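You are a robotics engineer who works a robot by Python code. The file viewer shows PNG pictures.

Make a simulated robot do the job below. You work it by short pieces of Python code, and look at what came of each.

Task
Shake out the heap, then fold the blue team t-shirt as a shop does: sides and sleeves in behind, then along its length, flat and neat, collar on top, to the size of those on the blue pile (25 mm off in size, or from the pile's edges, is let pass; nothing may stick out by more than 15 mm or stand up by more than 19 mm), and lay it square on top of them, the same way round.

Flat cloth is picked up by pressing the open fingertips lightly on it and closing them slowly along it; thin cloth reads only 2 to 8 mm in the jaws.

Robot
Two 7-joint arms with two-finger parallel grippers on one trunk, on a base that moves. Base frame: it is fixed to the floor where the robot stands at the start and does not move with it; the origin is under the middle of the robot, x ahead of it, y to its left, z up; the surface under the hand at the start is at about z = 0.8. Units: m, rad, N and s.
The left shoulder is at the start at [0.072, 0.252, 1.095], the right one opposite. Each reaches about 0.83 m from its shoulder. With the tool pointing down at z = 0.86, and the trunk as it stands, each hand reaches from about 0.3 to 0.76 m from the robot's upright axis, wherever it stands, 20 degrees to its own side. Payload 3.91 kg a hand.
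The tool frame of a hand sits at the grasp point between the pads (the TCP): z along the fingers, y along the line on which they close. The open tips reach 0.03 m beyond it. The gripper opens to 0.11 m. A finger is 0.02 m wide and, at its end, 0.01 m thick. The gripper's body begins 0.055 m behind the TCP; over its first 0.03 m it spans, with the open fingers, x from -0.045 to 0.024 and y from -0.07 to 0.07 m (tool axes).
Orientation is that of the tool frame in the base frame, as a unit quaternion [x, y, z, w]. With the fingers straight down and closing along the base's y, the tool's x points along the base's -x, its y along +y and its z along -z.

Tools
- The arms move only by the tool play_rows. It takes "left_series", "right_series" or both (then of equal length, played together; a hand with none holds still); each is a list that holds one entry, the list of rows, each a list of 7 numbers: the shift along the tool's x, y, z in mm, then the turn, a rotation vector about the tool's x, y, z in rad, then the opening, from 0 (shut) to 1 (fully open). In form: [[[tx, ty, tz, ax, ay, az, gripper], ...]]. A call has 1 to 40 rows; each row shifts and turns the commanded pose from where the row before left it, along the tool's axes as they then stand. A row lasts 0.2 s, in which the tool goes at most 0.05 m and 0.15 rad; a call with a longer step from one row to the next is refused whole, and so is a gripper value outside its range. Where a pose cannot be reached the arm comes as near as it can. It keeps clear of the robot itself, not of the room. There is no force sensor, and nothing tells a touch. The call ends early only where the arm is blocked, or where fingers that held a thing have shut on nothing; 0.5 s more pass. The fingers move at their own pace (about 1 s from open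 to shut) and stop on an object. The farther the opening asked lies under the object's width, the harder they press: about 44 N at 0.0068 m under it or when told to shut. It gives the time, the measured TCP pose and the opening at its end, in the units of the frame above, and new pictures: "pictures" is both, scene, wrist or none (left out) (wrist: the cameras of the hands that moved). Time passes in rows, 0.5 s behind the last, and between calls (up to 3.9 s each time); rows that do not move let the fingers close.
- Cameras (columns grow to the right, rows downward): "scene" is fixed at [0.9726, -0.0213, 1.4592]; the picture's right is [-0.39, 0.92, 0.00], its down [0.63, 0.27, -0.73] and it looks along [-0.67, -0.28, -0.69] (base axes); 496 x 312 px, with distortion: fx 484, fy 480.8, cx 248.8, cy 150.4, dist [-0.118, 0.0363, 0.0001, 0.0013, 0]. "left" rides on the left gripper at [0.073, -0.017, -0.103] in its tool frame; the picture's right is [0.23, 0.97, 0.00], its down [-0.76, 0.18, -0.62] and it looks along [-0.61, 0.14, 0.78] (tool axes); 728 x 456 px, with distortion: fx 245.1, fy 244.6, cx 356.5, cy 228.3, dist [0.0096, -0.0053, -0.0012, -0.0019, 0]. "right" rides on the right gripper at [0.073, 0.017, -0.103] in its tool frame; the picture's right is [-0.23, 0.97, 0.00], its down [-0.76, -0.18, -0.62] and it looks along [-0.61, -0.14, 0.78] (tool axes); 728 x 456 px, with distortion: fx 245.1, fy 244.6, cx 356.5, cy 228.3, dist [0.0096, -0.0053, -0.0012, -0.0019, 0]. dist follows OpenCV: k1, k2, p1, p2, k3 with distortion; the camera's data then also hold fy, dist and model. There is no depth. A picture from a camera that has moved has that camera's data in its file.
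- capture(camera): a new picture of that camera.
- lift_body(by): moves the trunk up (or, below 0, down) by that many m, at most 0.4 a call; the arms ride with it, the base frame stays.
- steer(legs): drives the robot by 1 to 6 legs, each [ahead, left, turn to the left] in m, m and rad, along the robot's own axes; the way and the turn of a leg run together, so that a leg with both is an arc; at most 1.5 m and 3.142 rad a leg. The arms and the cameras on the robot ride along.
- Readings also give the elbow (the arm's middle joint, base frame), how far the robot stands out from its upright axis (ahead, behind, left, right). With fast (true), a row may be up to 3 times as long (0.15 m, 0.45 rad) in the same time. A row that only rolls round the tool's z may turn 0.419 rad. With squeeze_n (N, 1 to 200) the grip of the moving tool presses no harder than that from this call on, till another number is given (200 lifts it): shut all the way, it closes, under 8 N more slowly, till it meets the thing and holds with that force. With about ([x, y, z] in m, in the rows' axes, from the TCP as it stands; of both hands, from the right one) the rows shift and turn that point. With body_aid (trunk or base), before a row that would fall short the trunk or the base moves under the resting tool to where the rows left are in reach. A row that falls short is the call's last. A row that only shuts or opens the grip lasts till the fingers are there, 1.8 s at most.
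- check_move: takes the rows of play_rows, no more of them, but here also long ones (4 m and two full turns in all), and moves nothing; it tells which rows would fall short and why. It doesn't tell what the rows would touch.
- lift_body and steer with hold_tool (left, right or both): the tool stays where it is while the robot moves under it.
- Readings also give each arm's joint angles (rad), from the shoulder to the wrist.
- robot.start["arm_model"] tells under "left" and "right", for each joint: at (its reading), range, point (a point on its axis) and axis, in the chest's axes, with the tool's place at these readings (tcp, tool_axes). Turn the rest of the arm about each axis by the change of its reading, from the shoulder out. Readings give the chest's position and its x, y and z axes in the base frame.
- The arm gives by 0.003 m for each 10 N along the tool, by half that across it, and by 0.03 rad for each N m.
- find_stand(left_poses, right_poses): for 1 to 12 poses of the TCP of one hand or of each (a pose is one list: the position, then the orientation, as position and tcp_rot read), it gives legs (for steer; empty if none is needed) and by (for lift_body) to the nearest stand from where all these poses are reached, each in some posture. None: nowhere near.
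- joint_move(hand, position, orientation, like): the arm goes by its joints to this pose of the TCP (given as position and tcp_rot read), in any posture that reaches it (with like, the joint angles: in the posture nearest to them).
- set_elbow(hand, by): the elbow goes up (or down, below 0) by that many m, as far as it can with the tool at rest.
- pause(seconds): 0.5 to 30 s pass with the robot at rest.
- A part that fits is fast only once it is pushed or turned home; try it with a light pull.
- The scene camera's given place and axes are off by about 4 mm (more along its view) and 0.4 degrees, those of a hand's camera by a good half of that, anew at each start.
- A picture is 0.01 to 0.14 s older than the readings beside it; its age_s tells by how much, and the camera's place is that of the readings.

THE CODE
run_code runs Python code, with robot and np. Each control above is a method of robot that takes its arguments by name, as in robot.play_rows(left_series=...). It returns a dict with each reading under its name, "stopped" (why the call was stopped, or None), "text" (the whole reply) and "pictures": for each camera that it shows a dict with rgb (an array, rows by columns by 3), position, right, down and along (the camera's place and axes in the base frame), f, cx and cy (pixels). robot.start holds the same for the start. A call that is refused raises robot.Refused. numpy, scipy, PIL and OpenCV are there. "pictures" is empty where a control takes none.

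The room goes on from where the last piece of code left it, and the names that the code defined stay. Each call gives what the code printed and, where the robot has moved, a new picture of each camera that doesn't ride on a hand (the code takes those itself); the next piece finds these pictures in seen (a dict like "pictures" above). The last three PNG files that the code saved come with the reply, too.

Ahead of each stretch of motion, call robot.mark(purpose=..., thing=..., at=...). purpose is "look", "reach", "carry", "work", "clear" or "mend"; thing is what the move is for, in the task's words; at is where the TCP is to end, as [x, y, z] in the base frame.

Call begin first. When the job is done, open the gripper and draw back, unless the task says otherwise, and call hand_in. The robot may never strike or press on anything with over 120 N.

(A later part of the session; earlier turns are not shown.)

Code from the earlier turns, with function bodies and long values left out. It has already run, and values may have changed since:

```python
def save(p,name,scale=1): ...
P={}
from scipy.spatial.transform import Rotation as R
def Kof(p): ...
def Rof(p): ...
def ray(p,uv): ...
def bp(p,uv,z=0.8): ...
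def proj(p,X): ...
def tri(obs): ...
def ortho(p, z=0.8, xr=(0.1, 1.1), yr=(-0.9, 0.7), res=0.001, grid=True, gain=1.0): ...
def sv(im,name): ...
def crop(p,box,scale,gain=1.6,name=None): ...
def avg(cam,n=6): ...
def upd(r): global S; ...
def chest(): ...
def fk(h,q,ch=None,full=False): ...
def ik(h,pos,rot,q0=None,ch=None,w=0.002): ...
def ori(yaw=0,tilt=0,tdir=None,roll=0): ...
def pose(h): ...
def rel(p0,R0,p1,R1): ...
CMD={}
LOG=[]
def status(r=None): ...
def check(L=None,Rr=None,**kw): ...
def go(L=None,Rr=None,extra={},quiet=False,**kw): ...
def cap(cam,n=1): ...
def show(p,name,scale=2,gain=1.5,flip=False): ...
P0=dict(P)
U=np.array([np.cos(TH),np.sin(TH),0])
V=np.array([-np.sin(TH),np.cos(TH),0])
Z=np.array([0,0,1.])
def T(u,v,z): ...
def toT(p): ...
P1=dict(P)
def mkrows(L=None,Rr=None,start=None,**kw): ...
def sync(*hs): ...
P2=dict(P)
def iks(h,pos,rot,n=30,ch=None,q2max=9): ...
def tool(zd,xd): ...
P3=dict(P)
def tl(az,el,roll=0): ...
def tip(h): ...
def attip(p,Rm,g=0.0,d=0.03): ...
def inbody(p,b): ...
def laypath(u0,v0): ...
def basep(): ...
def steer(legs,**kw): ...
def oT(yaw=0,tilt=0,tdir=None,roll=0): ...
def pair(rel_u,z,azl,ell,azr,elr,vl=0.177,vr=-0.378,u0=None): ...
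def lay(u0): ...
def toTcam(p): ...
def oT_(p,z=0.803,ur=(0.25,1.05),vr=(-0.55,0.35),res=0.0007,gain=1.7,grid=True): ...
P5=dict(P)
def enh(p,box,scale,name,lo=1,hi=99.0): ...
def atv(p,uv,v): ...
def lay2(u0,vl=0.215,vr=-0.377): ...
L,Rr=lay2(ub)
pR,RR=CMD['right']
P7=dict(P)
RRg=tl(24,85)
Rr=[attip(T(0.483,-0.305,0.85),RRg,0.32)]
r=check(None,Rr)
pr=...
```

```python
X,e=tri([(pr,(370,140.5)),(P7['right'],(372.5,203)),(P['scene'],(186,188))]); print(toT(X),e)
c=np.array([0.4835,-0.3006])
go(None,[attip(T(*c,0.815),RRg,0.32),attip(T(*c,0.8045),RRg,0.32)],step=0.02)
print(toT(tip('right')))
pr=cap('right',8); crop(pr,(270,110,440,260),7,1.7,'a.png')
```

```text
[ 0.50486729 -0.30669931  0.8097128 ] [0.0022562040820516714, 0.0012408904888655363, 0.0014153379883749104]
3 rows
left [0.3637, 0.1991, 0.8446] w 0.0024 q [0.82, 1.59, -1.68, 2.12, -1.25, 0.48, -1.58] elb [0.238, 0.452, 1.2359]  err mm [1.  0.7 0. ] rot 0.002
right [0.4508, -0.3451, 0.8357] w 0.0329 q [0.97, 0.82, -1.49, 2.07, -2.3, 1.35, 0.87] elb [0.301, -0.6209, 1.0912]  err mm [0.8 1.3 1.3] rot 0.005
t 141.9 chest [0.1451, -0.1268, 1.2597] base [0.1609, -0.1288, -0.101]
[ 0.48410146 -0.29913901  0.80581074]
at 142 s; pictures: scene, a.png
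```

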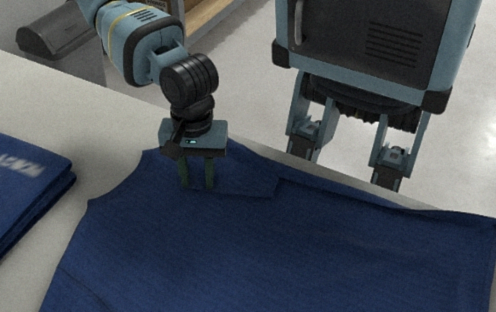

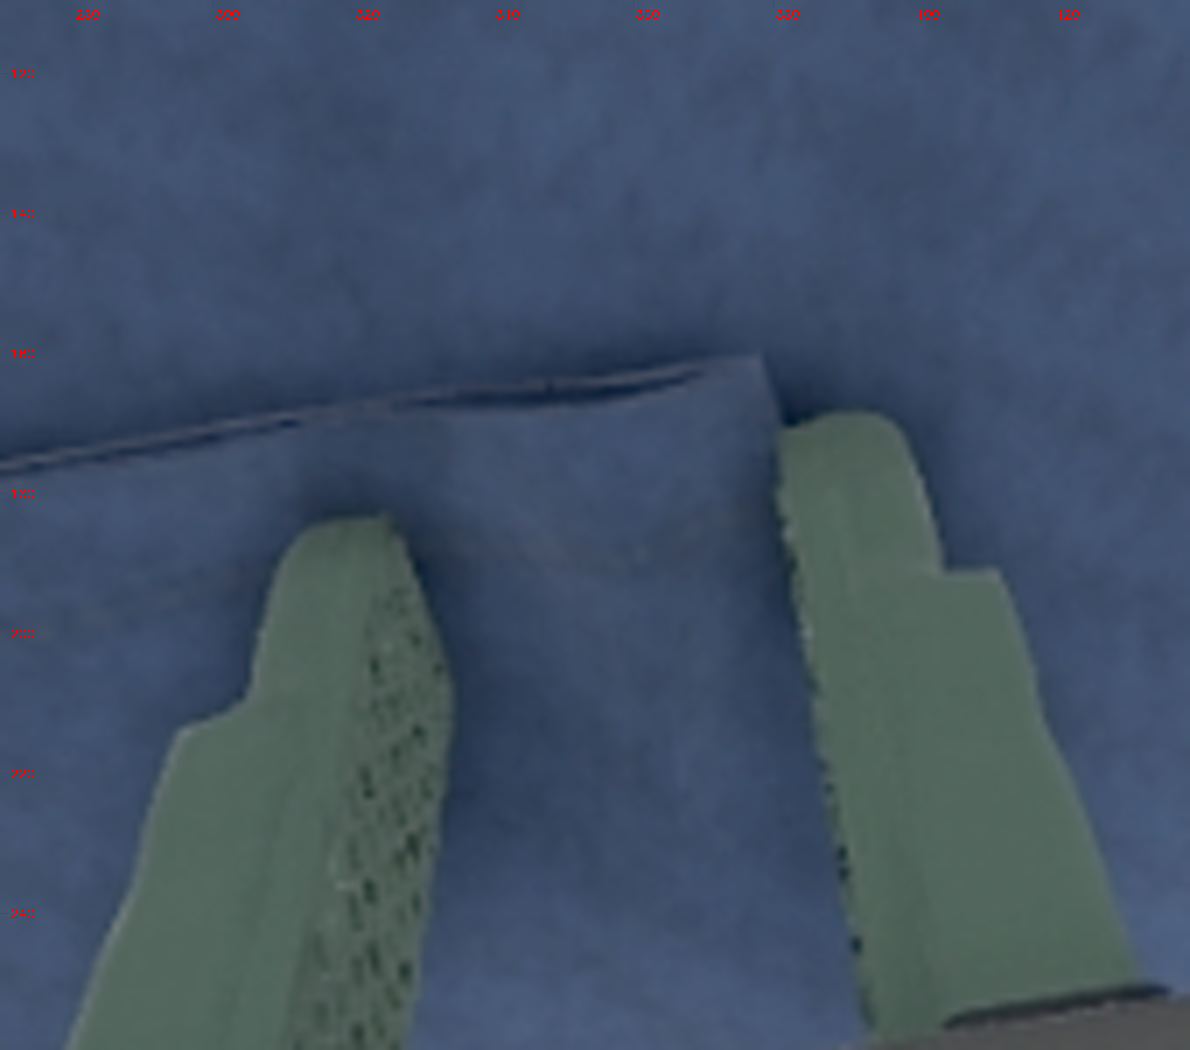

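```python
nin=np.array([-np.sin(np.radians(24)),np.cos(np.radians(24))])
c2=c+0.0145*nin
go(None,[attip(T(*c2,0.8048),RRg,0.0),(None,None,0.0)],ns=[6,1])
crop(cap('right',5),(270,110,440,260),6,1.7,'a.png')
robot.mark(purpose='work',thing='blue team t-shirt (fold the near side in)',at=T(0.49,-0.295,0.88).tolist())
go(None,[attip(T(c2[0]+0.008,c2[1]-0.005,0.855),RRg,0.0)],step=0.025)
crop(cap('right',5),(230,60,490,260),5,1.7,'b.png'); crop(cap('scene',5),(130,100,330,240),7,2.0,'c.png')
```

```text
7 rows
left [0.3637, 0.1989, 0.8447] w 0.0024 q [0.82, 1.59, -1.68, 2.12, -1.25, 0.48, -1.58] elb [0.238, 0.452, 1.2359]  err mm [1.  0.5 0.1] rot 0.002
right [0.4472, -0.3326, 0.8354] w 0.0048 q [0.97, 0.79, -1.5, 2.08, -2.32, 1.38, 0.91] elb [0.3052, -0.613, 1.0849]  err mm [1.8 0.  0.7] rot 0.003
t 143.4 chest [0.1452, -0.1269, 1.2597] base [0.161, -0.1288, -0.101]
3 rows
left [0.364, 0.1989, 0.845] w 0.0024 q [0.82, 1.59, -1.68, 2.12, -1.25, 0.48, -1.58] elb [0.238, 0.452, 1.2369]  err mm [1.3 0.5 0.4] rot 0.002
right [0.4533, -0.3379, 0.8842] w 0.0032 q [1.06, 0.83, -1.46, 2.17, -2.21, 1.46, 0.92] elb [0.313, -0.6241, 1.108]  err mm [ 0.4  0.5 -0.7] rot 0.004
t 144.5 chest [0.146, -0.1271, 1.2591] base [0.1609, -0.1288, -0.101]
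at 145 s; pictures: scene, a.png, b.png, c.png
```

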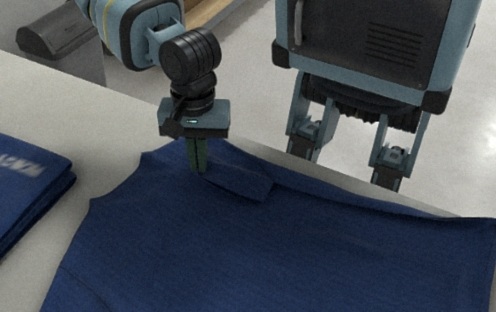

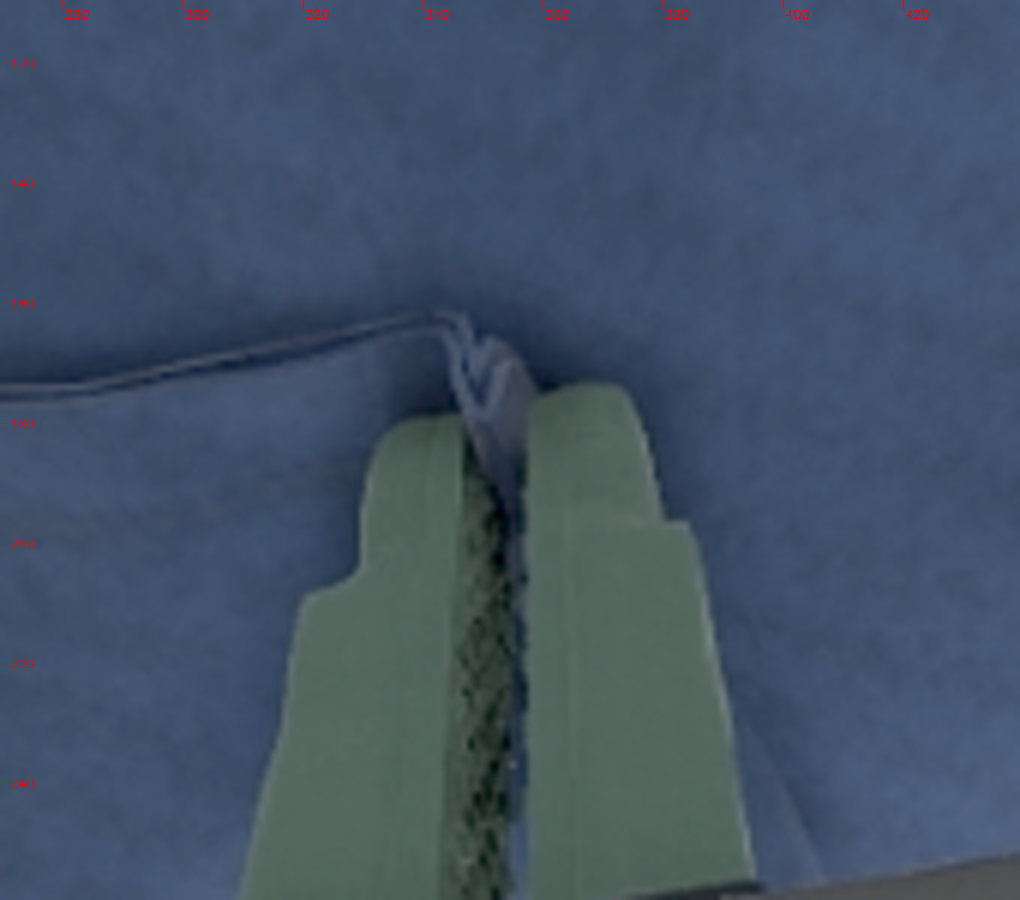

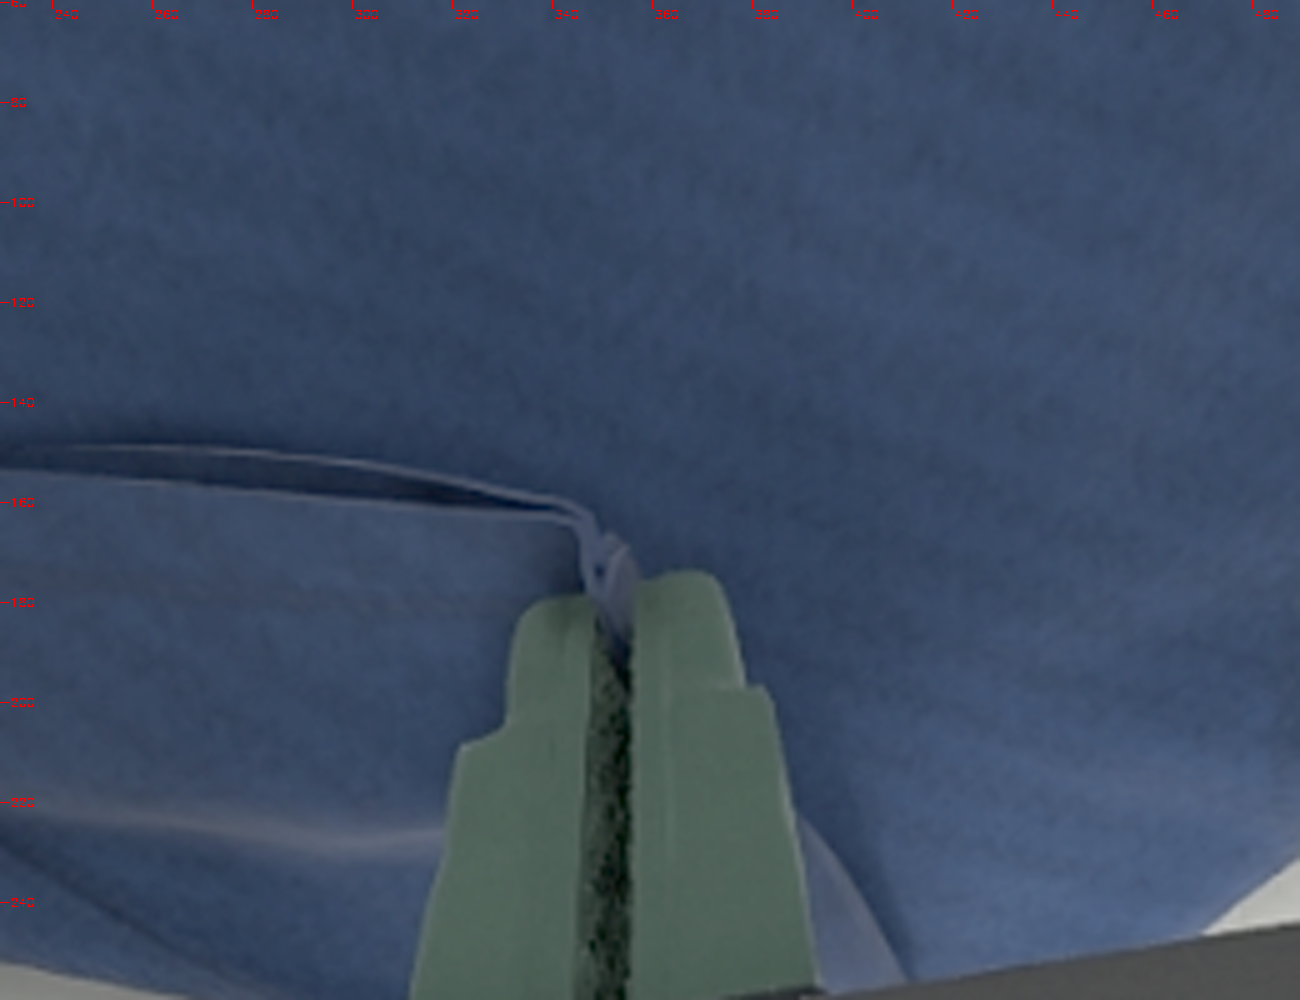

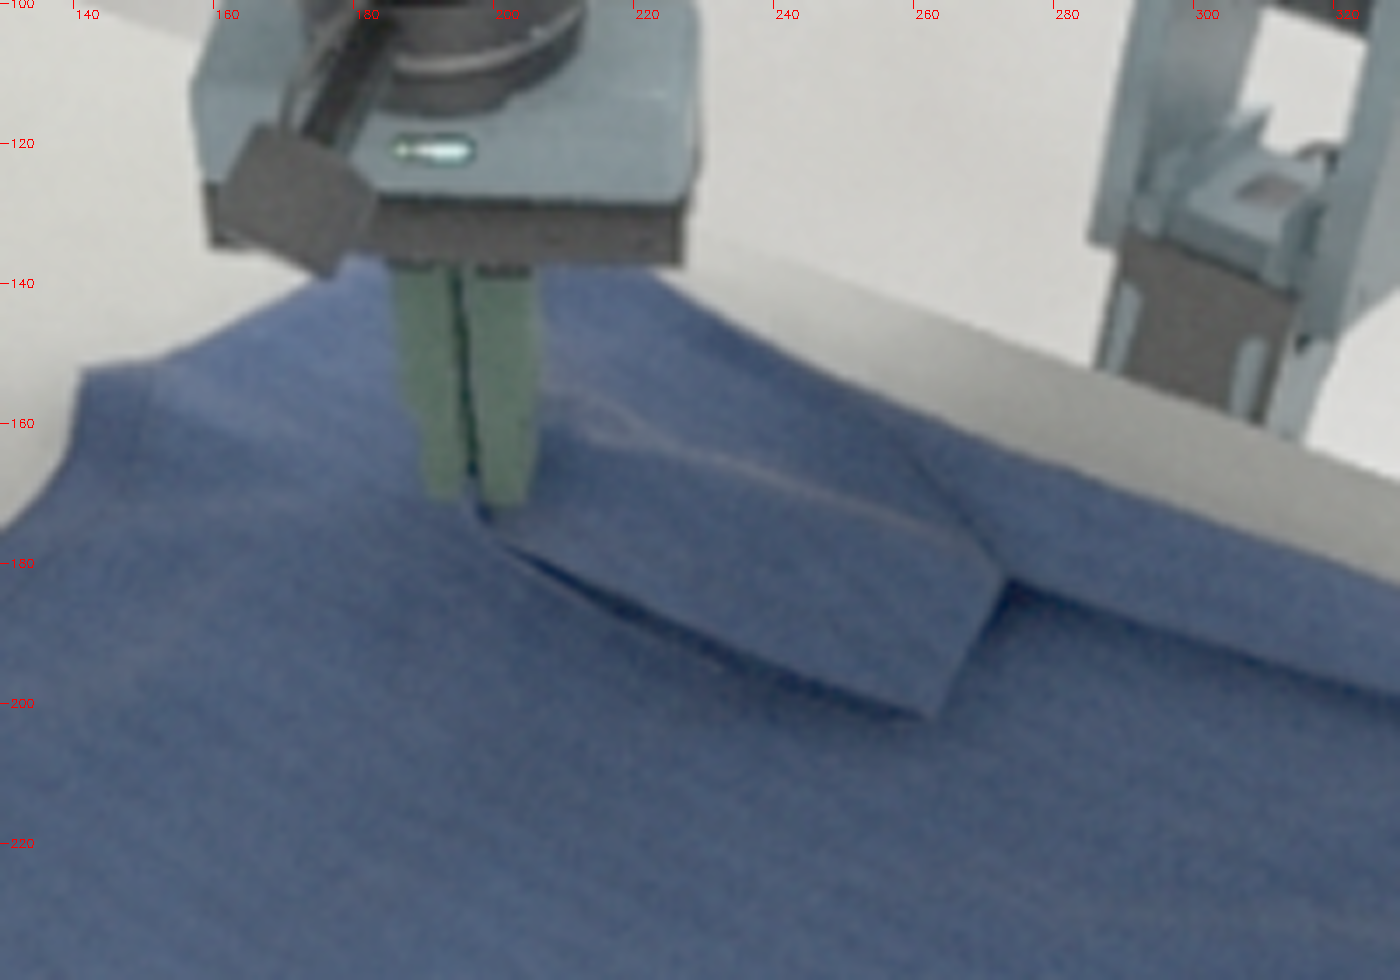

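```python
def rv(deg): return R.from_rotvec(V*np.radians(deg)).as_matrix()
def ru(deg): return R.from_rotvec(U*np.radians(deg)).as_matrix()
L=[attip(T(0.375,0.217,0.865),tl(-90,60)),attip(T(0.44,0.22,0.885),rv(10)@tl(-90,65)),attip(T(0.495,0.222,0.855),rv(20)@tl(-90,70)),attip(T(0.52,0.223,0.822),rv(28)@tl(-90,70))]
Rr=[attip(T(0.51,-0.288,0.875),tl(25,85)),attip(T(0.555,-0.282,0.885),tl(26,85)),attip(T(0.595,-0.275,0.855),tl(27,85)),attip(T(0.618,-0.271,0.822),tl(27,85))]
r=check(L,Rr)
if 'short' not in r['text']:
    robot.mark(purpose='work',thing='blue team t-shirt (fold the near side and sleeve in)',at=Rr[-1][0].tolist())
    go(L,Rr,step=0.025)
    sv(oT_(cap('scene',5),z=0.806,ur=(0.25,0.9)),'a.png'); show(cap('left',2),'b.png'); show(cap('right',4),'c.png')
```

```text
8 rows: every row is in reach
11 rows
left [0.5548, 0.1815, 0.8472] w 0.0024 q [1.12, 0.97, -1.46, 1.39, -1.31, 1.45, -1.17] elb [0.3951, 0.3602, 1.1399]  err mm [1.7 0.4 0.3] rot 0.004
right [0.588, -0.3296, 0.8511] w 0.0032 q [1.13, 0.58, -1.41, 1.62, -2.11, 1.35, 0.56] elb [0.3712, -0.5633, 1.098]  err mm [ 1.3  0.3 -0.8] rot 0.003
t 147.7 chest [0.1462, -0.1272, 1.2589] base [0.161, -0.1288, -0.101]
at 148 s; pictures: scene, a.png, b.png, c.png
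```

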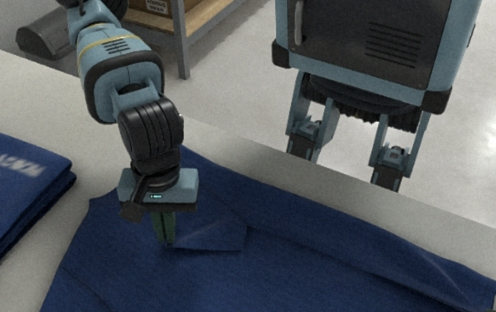

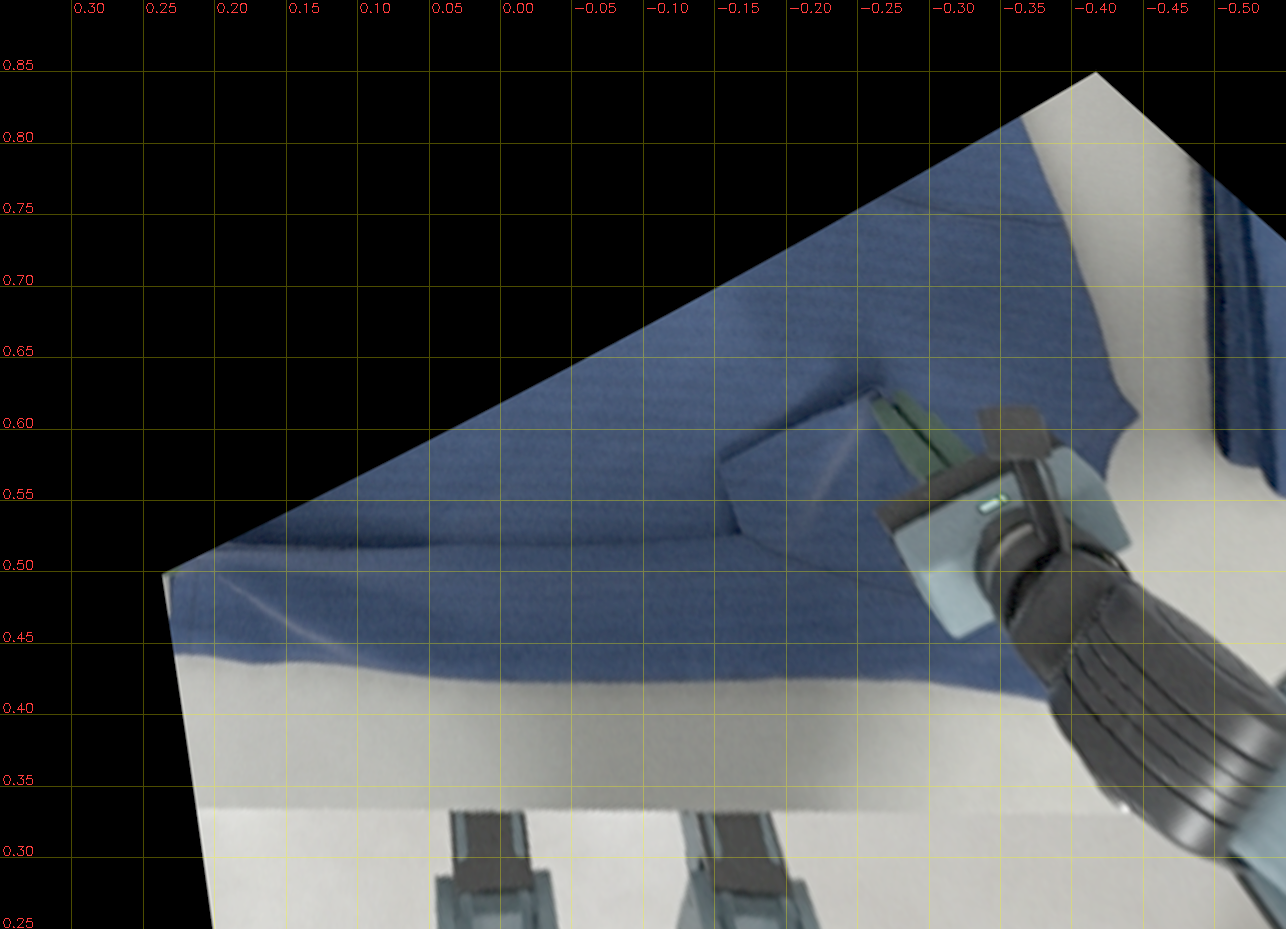

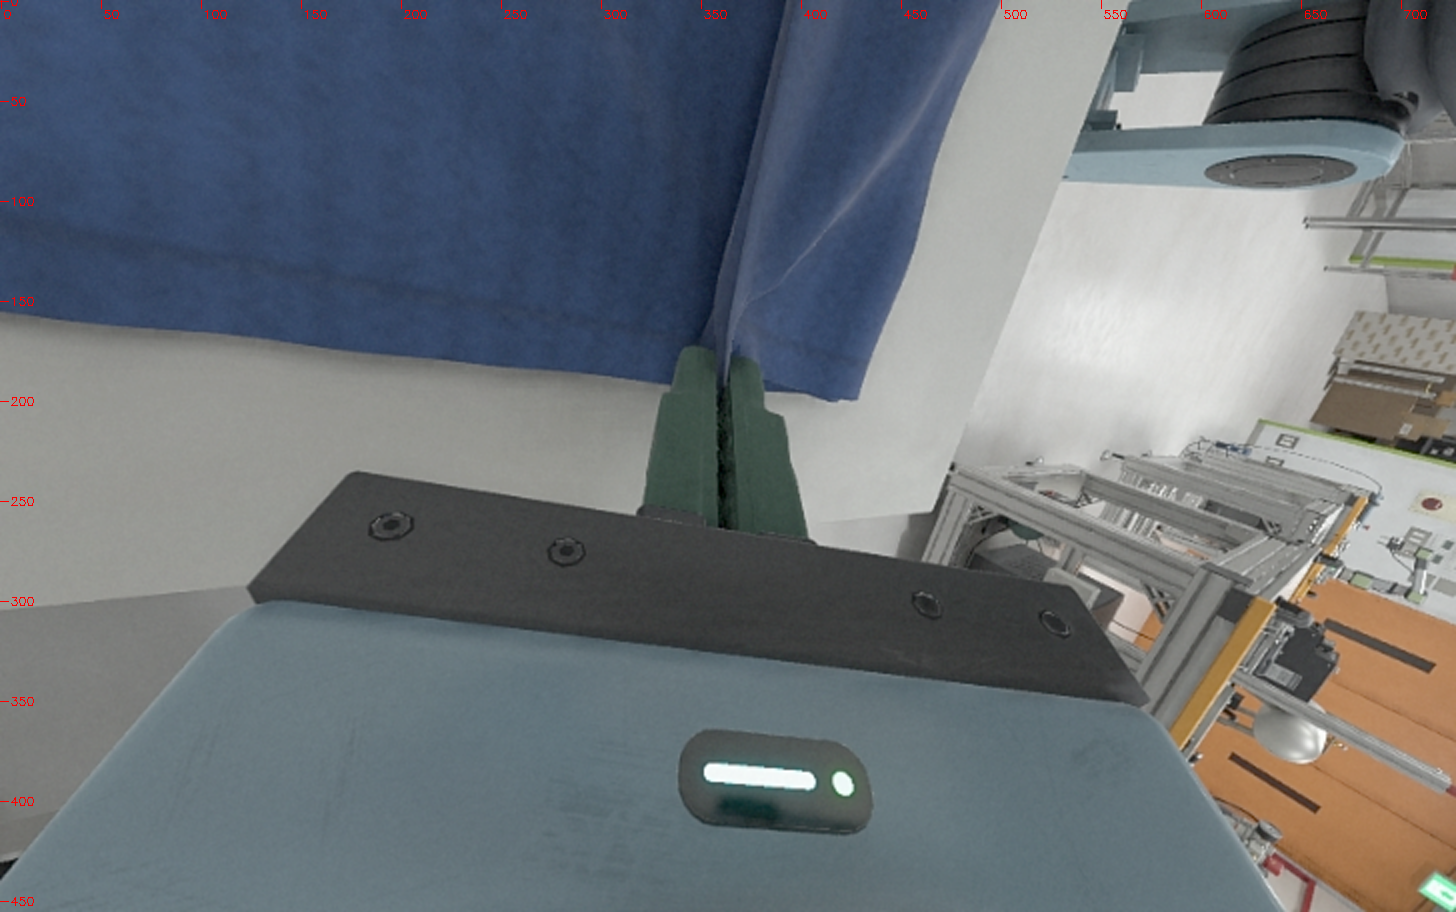

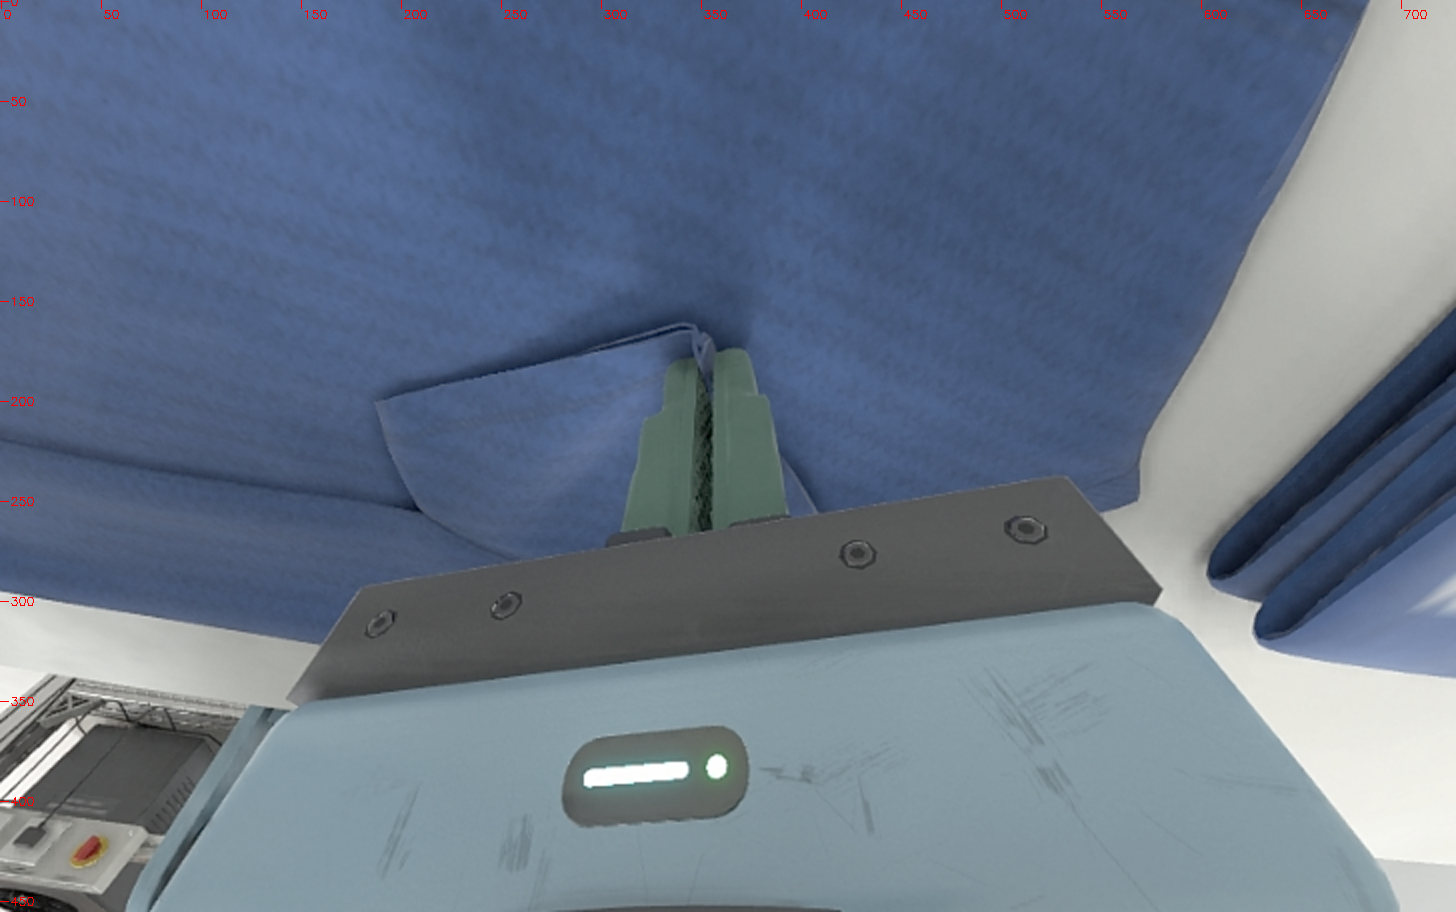

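```python
RL=rv(30)@tl(-90,70); RR=tl(27,85); n2=np.array([-np.sin(np.radians(27)),np.cos(np.radians(27)),0])
pl_=np.array([0.521,0.224,0.815]); pr_=np.array([0.618,-0.271,0.810])
L=[attip(T(*pl_),RL),attip(T(*pl_)+0.003*Z,RL,0.18),attip(T(*pl_)-0.05*RL[:,2]+0.005*Z,RL,0.25)]
Rr=[attip(T(*pr_),RR),attip(T(*(pr_-0.014*n2)),RR,0.33),attip(T(*(pr_-0.014*n2))+0.05*Z,RR,0.35)]
robot.mark(purpose='clear',thing='blue team t-shirt (let go of the near side)',at=Rr[-1][0].tolist())
go(L,Rr,ns=[1,3,2])
sv(oT_(cap('scene',5),z=0.806,ur=(0.25,0.9)),'a.png'); show(cap('left',2),'b.png'); show(cap('right',4),'c.png')
```

```text
6 rows
left [0.5812, 0.1971, 0.8846] w 0.0274 q [1.19, 0.95, -1.43, 1.29, -1.28, 1.59, -1.2] elb [0.4081, 0.354, 1.1521]  err mm [ 1.1  0.4 -0.5] rot 0.005
right [0.5928, -0.3431, 0.8891] w 0.0392 q [1.19, 0.63, -1.4, 1.67, -2.04, 1.4, 0.56] elb [0.372, -0.576, 1.1192]  err mm [ 0.9 -0.1 -0.8] rot 0.004
t 149.8 chest [0.1452, -0.1268, 1.2594] base [0.1609, -0.1288, -0.101]
at 150 s; pictures: scene, a.png, b.png, c.png
```

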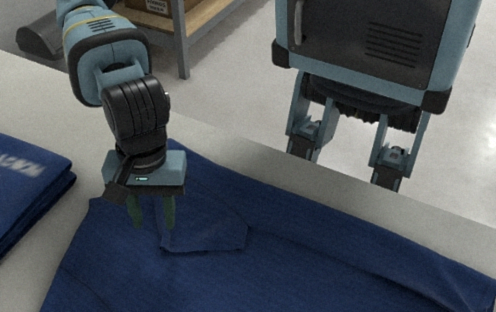

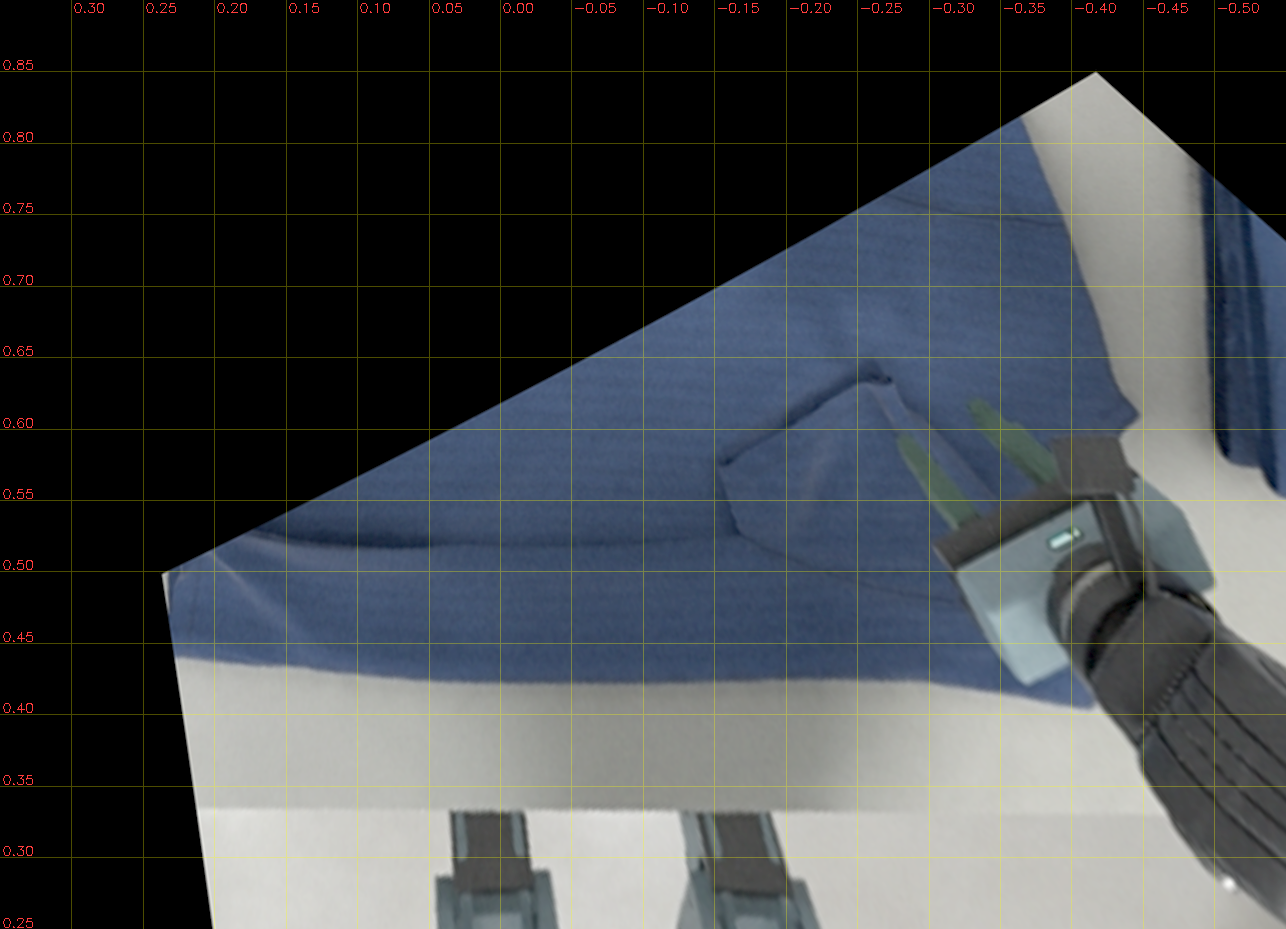

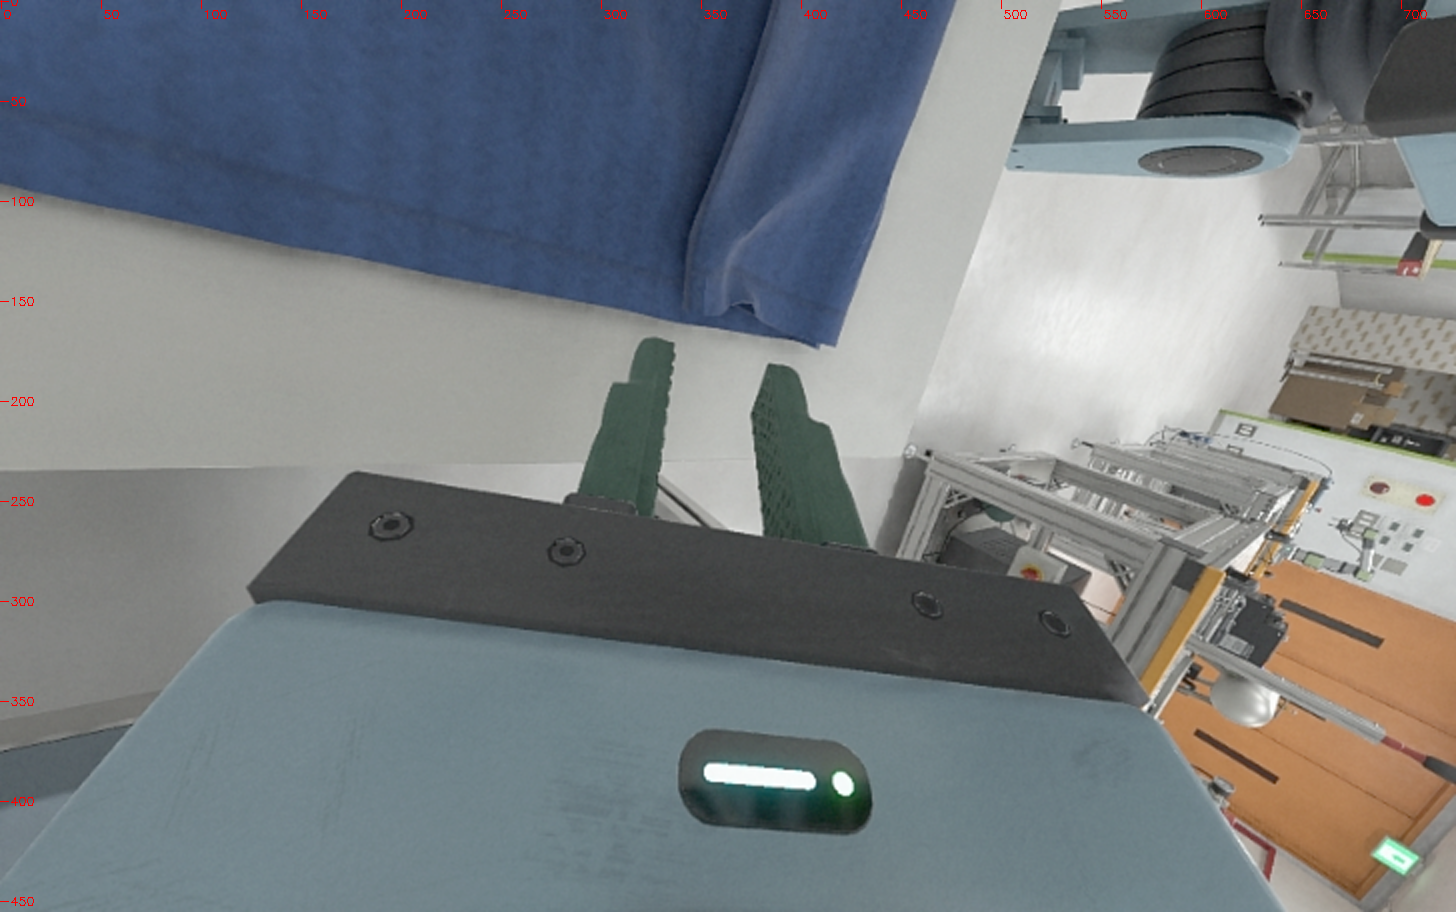

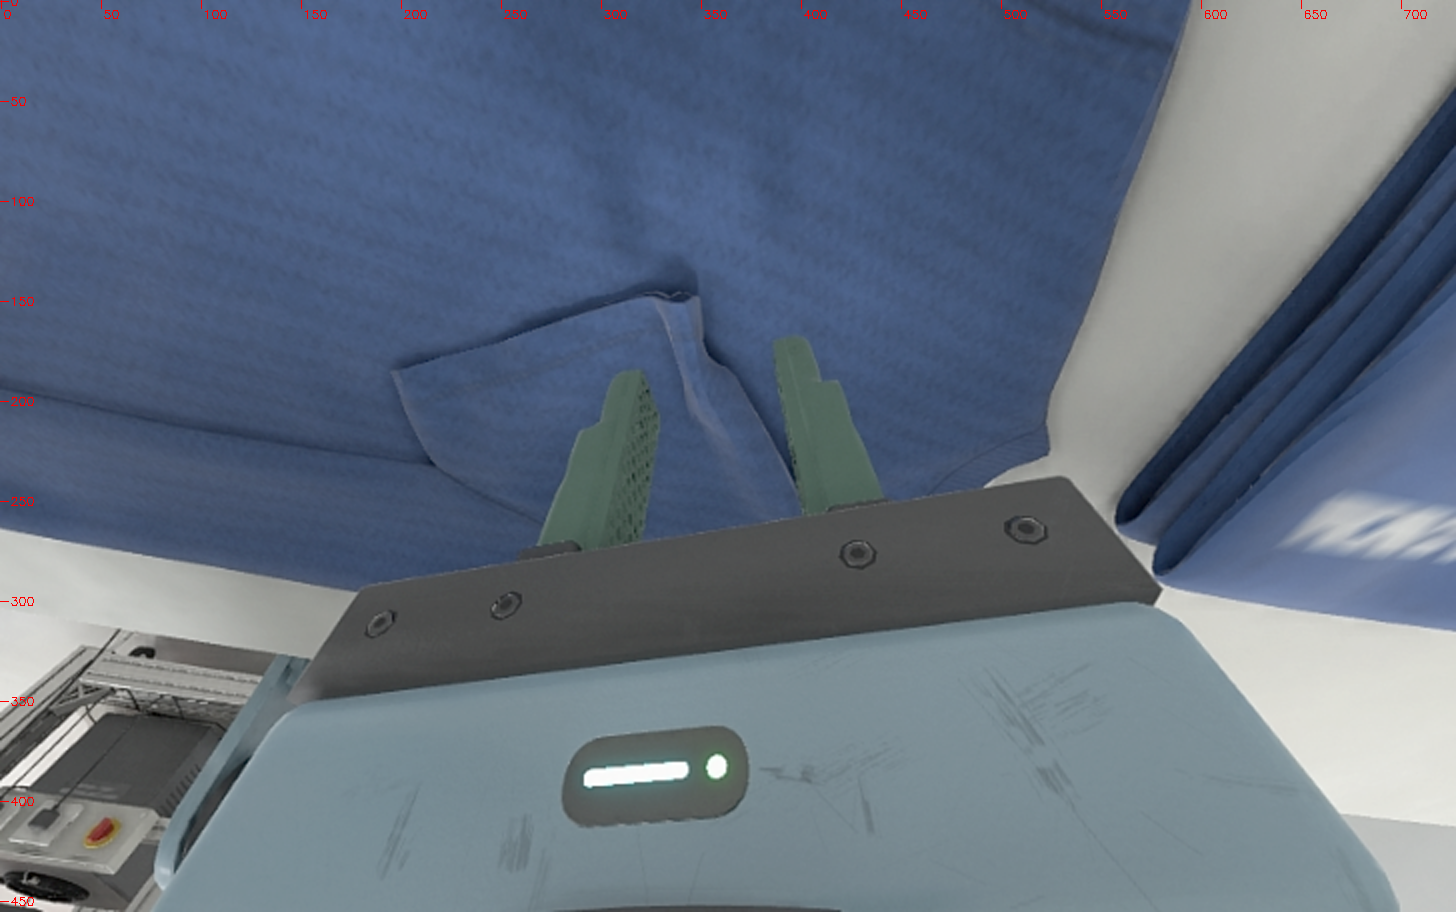

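```python
print([(i,c_,round(t_,1)) for i,(c_,t_,p_) in enumerate(LOG) if c_=='scene'])
sa=[p_ for c_,t_,p_ in LOG if c_=='scene' and abs(t_-15.9)<0.3][0]
sb=[p_ for c_,t_,p_ in LOG if c_=='scene' and abs(t_-99.8)<0.3][0]
ba=[-0.0179,-0.1605,-0.102]; bb=[0.1154,-0.1234,-0.104]
for nm,a,b in[('torso low corner',(426,101),(434.5,140)),('thigh plate top',(403.5,124),(403,160)),('hip strut end',(408,133),(415.5,167.5))]:
    print(nm,tri([(inbody(sa,ba),a),(inbody(sb,bb),b)]))
sv(np.hstack([crop(sa,(280,40,450,200),4,1.3),crop(sb,(280,40,450,200),4,1.3)]),'a.png')
```

```text
[(7, 'scene', 15.9), (10, 'scene', 19.9), (22, 'scene', 40.6), (23, 'scene', 45.9), (24, 'scene', 45.9), (27, 'scene', 59.5), (28, 'scene', 63.0), (30, 'scene', 70.1), (32, 'scene', 72.8), (35, 'scene', 76.5), (36, 'scene', 80.7), (38, 'scene', 81.8), (41, 'scene', 86.3), (43, 'scene', 86.3), (48, 'scene', 99.8), (49, 'scene', 104.4), (52, 'scene', 110.0), (56, 'scene', 113.1), (61, 'scene', 117.3), (64, 'scene', 120.6), (67, 'scene', 124.3), (69, 'scene', 135.2), (73, 'scene', 137.9), (75, 'scene', 140.8), (79, 'scene', 144.5), (80, 'scene', 147.7), (83, 'scene', 149.8)]
torso low corner (array([-0.01645739,  0.17722539,  0.77197563]), [0.0006883101220399848, 0.0006883101220399525])
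thigh plate top (array([-0.07327534,  0.12875715,  0.63873715]), [0.007845849538271091, 0.00784584953827107])
hip strut end (array([-0.12977287,  0.15120785,  0.57292467]), [0.0018278328752657034, 0.0018278328752657])
at 150 s; pictures: a.png
```

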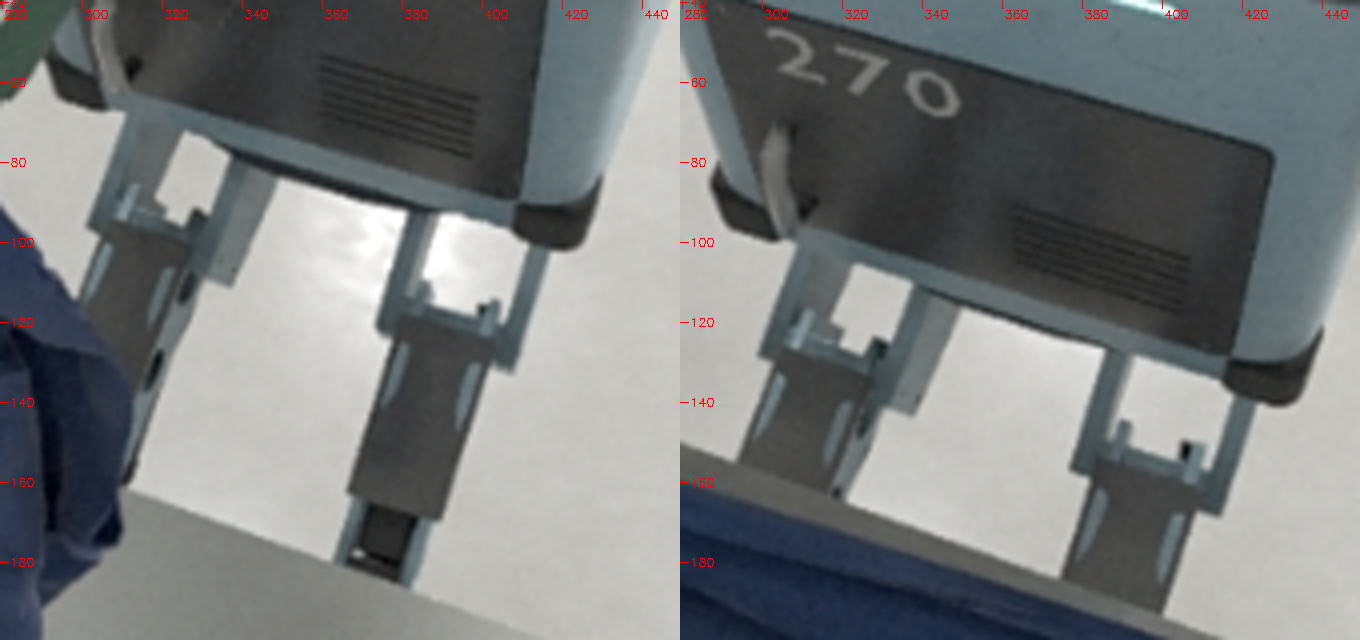

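```python
robot.mark(purpose='reach',thing='blue team t-shirt (far cuff and far hem corner)',at=T(0.90,-0.275,0.84).tolist())
r=upd(robot.lift_body(by=-0.15,hold_tool='both')); sync(); status(r)
r=steer([[0.055,0.075,0.0]])
L=[(T(0.79,0.235,0.95),tl(-90,75),0.35)]; Rr=[(T(0.87,-0.29,0.95),tl(105,75),0.35)]
r=check(L,Rr)
if 'short' not in r['text']:
    go(L,Rr)
    sv(oT_(cap('left',3),ur=(0.5,1.0),vr=(-0.1,0.35),res=0.0005),'a.png'); sv(oT_(cap('right',5),ur=(0.55,1.05),vr=(-0.5,-0.05),res=0.0005),'b.png');sv(oT_(cap('scene',5),z=0.806,ur=(0.25,0.9)),'c.png')
```

```text
left [0.5816, 0.1967, 0.8855] w 0.0274 q [1.63, 1.25, -1.17, 1.8, -1.14, 1.8, -0.88] elb [0.409, 0.408, 1.048]  err mm [0. 0. 0.] rot 0.000
right [0.5928, -0.3427, 0.8897] w 0.0392 q [1.67, 0.71, -1.12, 2.08, -1.84, 1.8, 0.77] elb [0.4321, -0.6092, 0.997]  err mm [0. 0. 0.] rot 0.000
t 152.8 chest [0.2125, -0.1342, 1.1056] base [0.1609, -0.1288, -0.101]
left [0.6435, 0.2652, 0.8845] w 0.0274 q [1.63, 1.25, -1.17, 1.8, -1.14, 1.79, -0.88] elb [0.4711, 0.4762, 1.0472]  err mm [0. 0. 0.] rot 0.000
right [0.6549, -0.2741, 0.8891] w 0.0392 q [1.67, 0.72, -1.12, 2.08, -1.84, 1.8, 0.77] elb [0.494, -0.5411, 0.997]  err mm [0. 0. 0.] rot 0.000
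t 154.5 chest [0.2748, -0.0654, 1.1058] base [0.2209, -0.0578, -0.102]
base in table frame [ 0.225 -0.036  0.   ] -0.006 stands out [0.54, 0.3, 0.63, 0.52]
11 rows: every row is in reach
11 rows
left [0.8091, 0.158, 0.9504] w 0.0394 q [1.87, 0.85, -1.13, 1.55, -1.52, 1.68, -0.87] elb [0.578, 0.389, 1.0559]  err mm [ 0.2 -0.2  0.4] rot 0.005
right [0.8387, -0.372, 0.9497] w 0.0392 q [1.94, 0.5, -1.09, 0.99, -1.65, 1.78, -1.37] elb [0.5531, -0.485, 1.0639]  err mm [ 0.5  0.1 -0.3] rot 0.007
t 157.1 chest [0.2744, -0.0656, 1.1062] base [0.2211, -0.0576, -0.102]
at 157 s; pictures: scene, a.png, b.png, c.png
```

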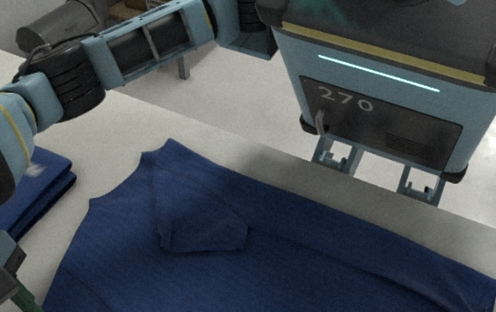

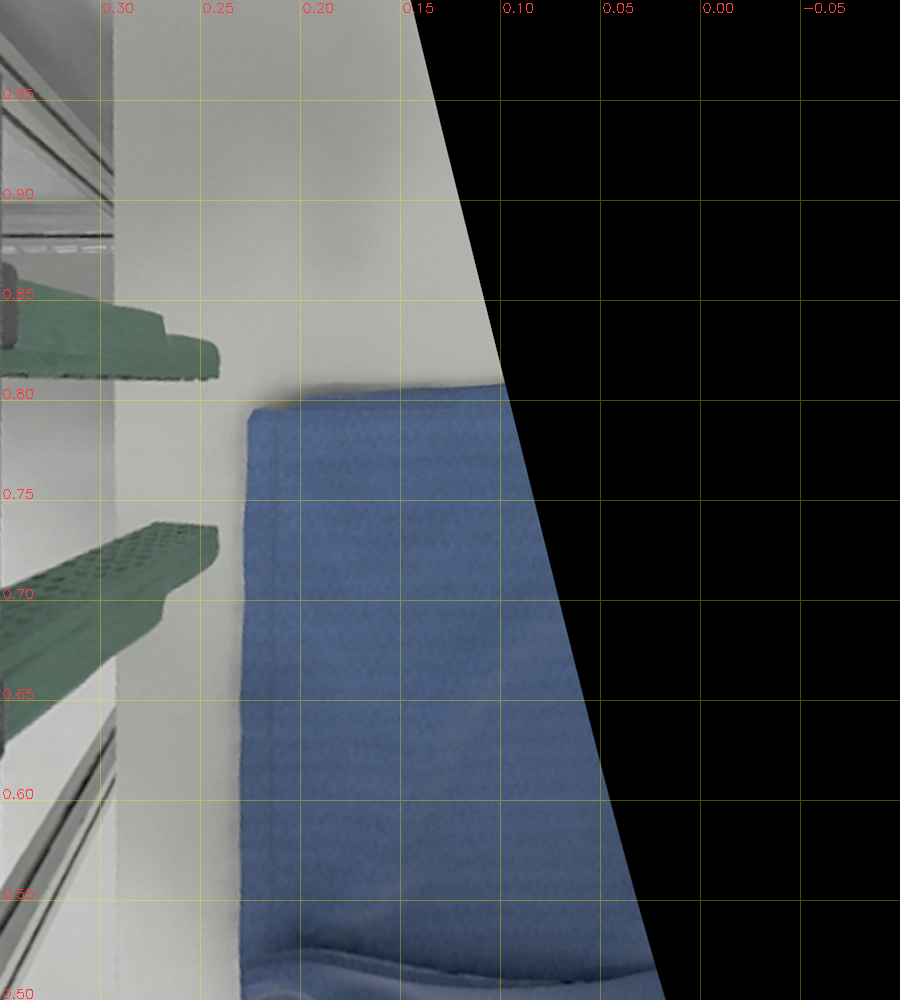

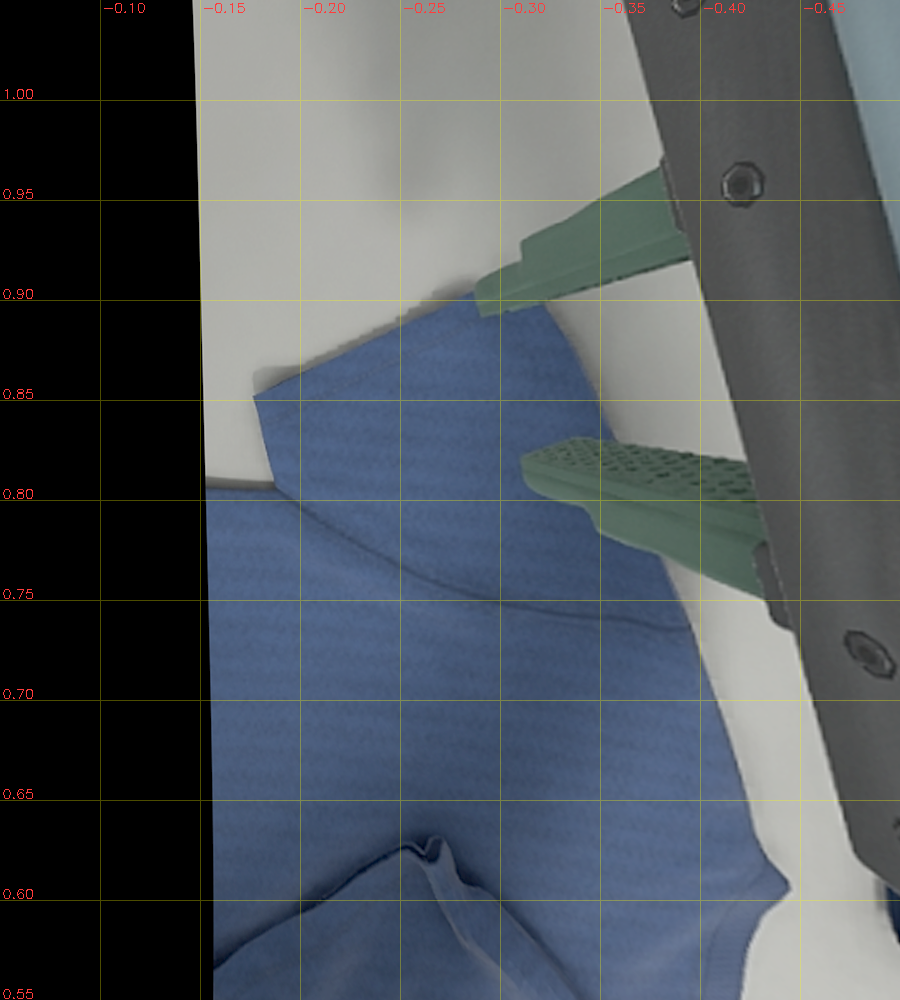

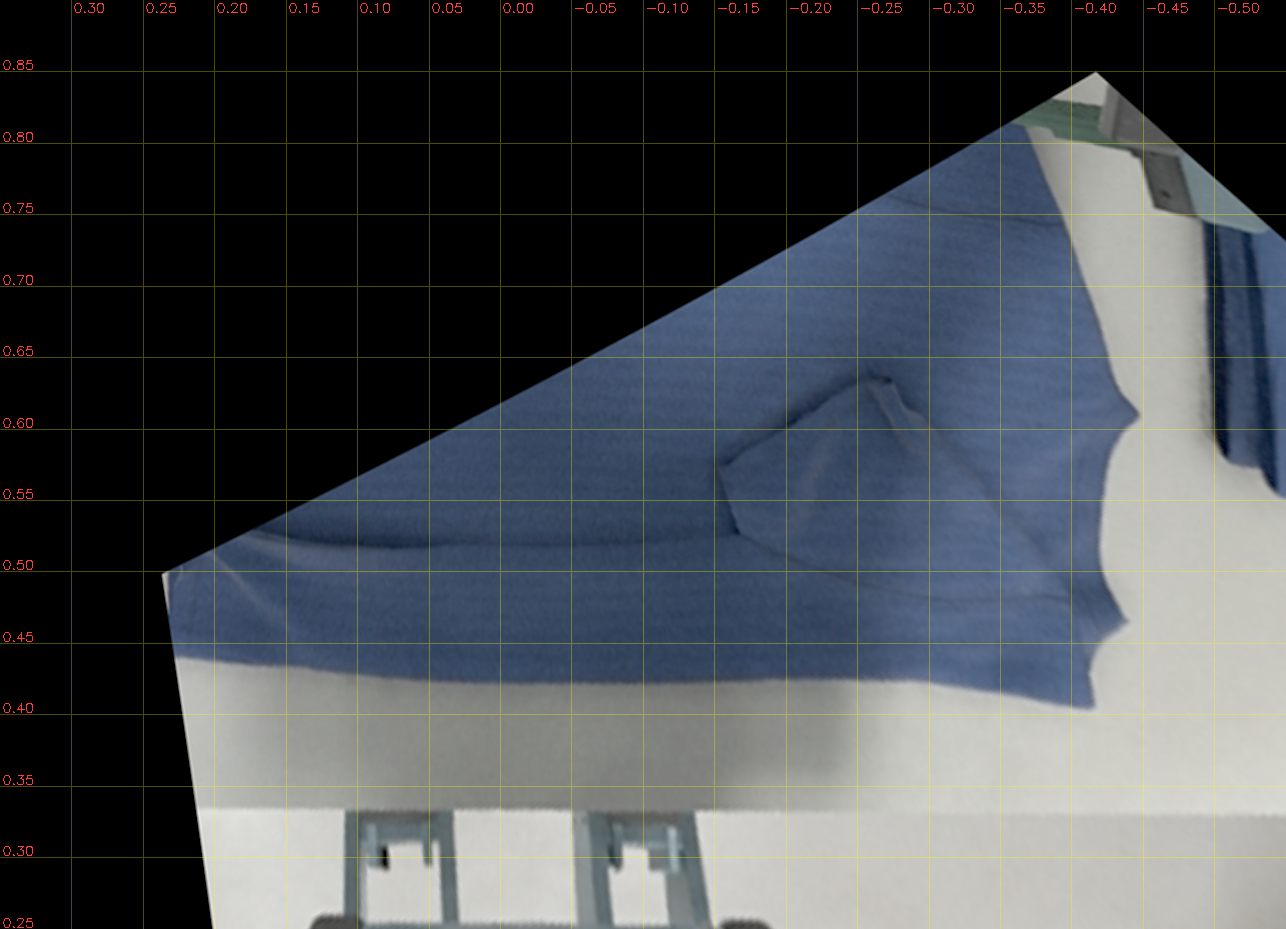

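```python
P8=dict(P)
def pile_o(p,z): return oT_(p,z=z,ur=(0.52,0.97),vr=(-0.86,-0.44),res=0.0007,gain=1.7)
ims=[pile_o(p,0.832) for p in (P5['right'],P5['left'],P2['left'],P3['left'],P1['right'],P0['scene'])]
sv(np.vstack([np.hstack(ims[:3]),np.hstack(ims[3:])]),'a.png')
show(P5['right'],'b.png',2,1.6)
```

```text
at 157 s; pictures: a.png, b.png
```

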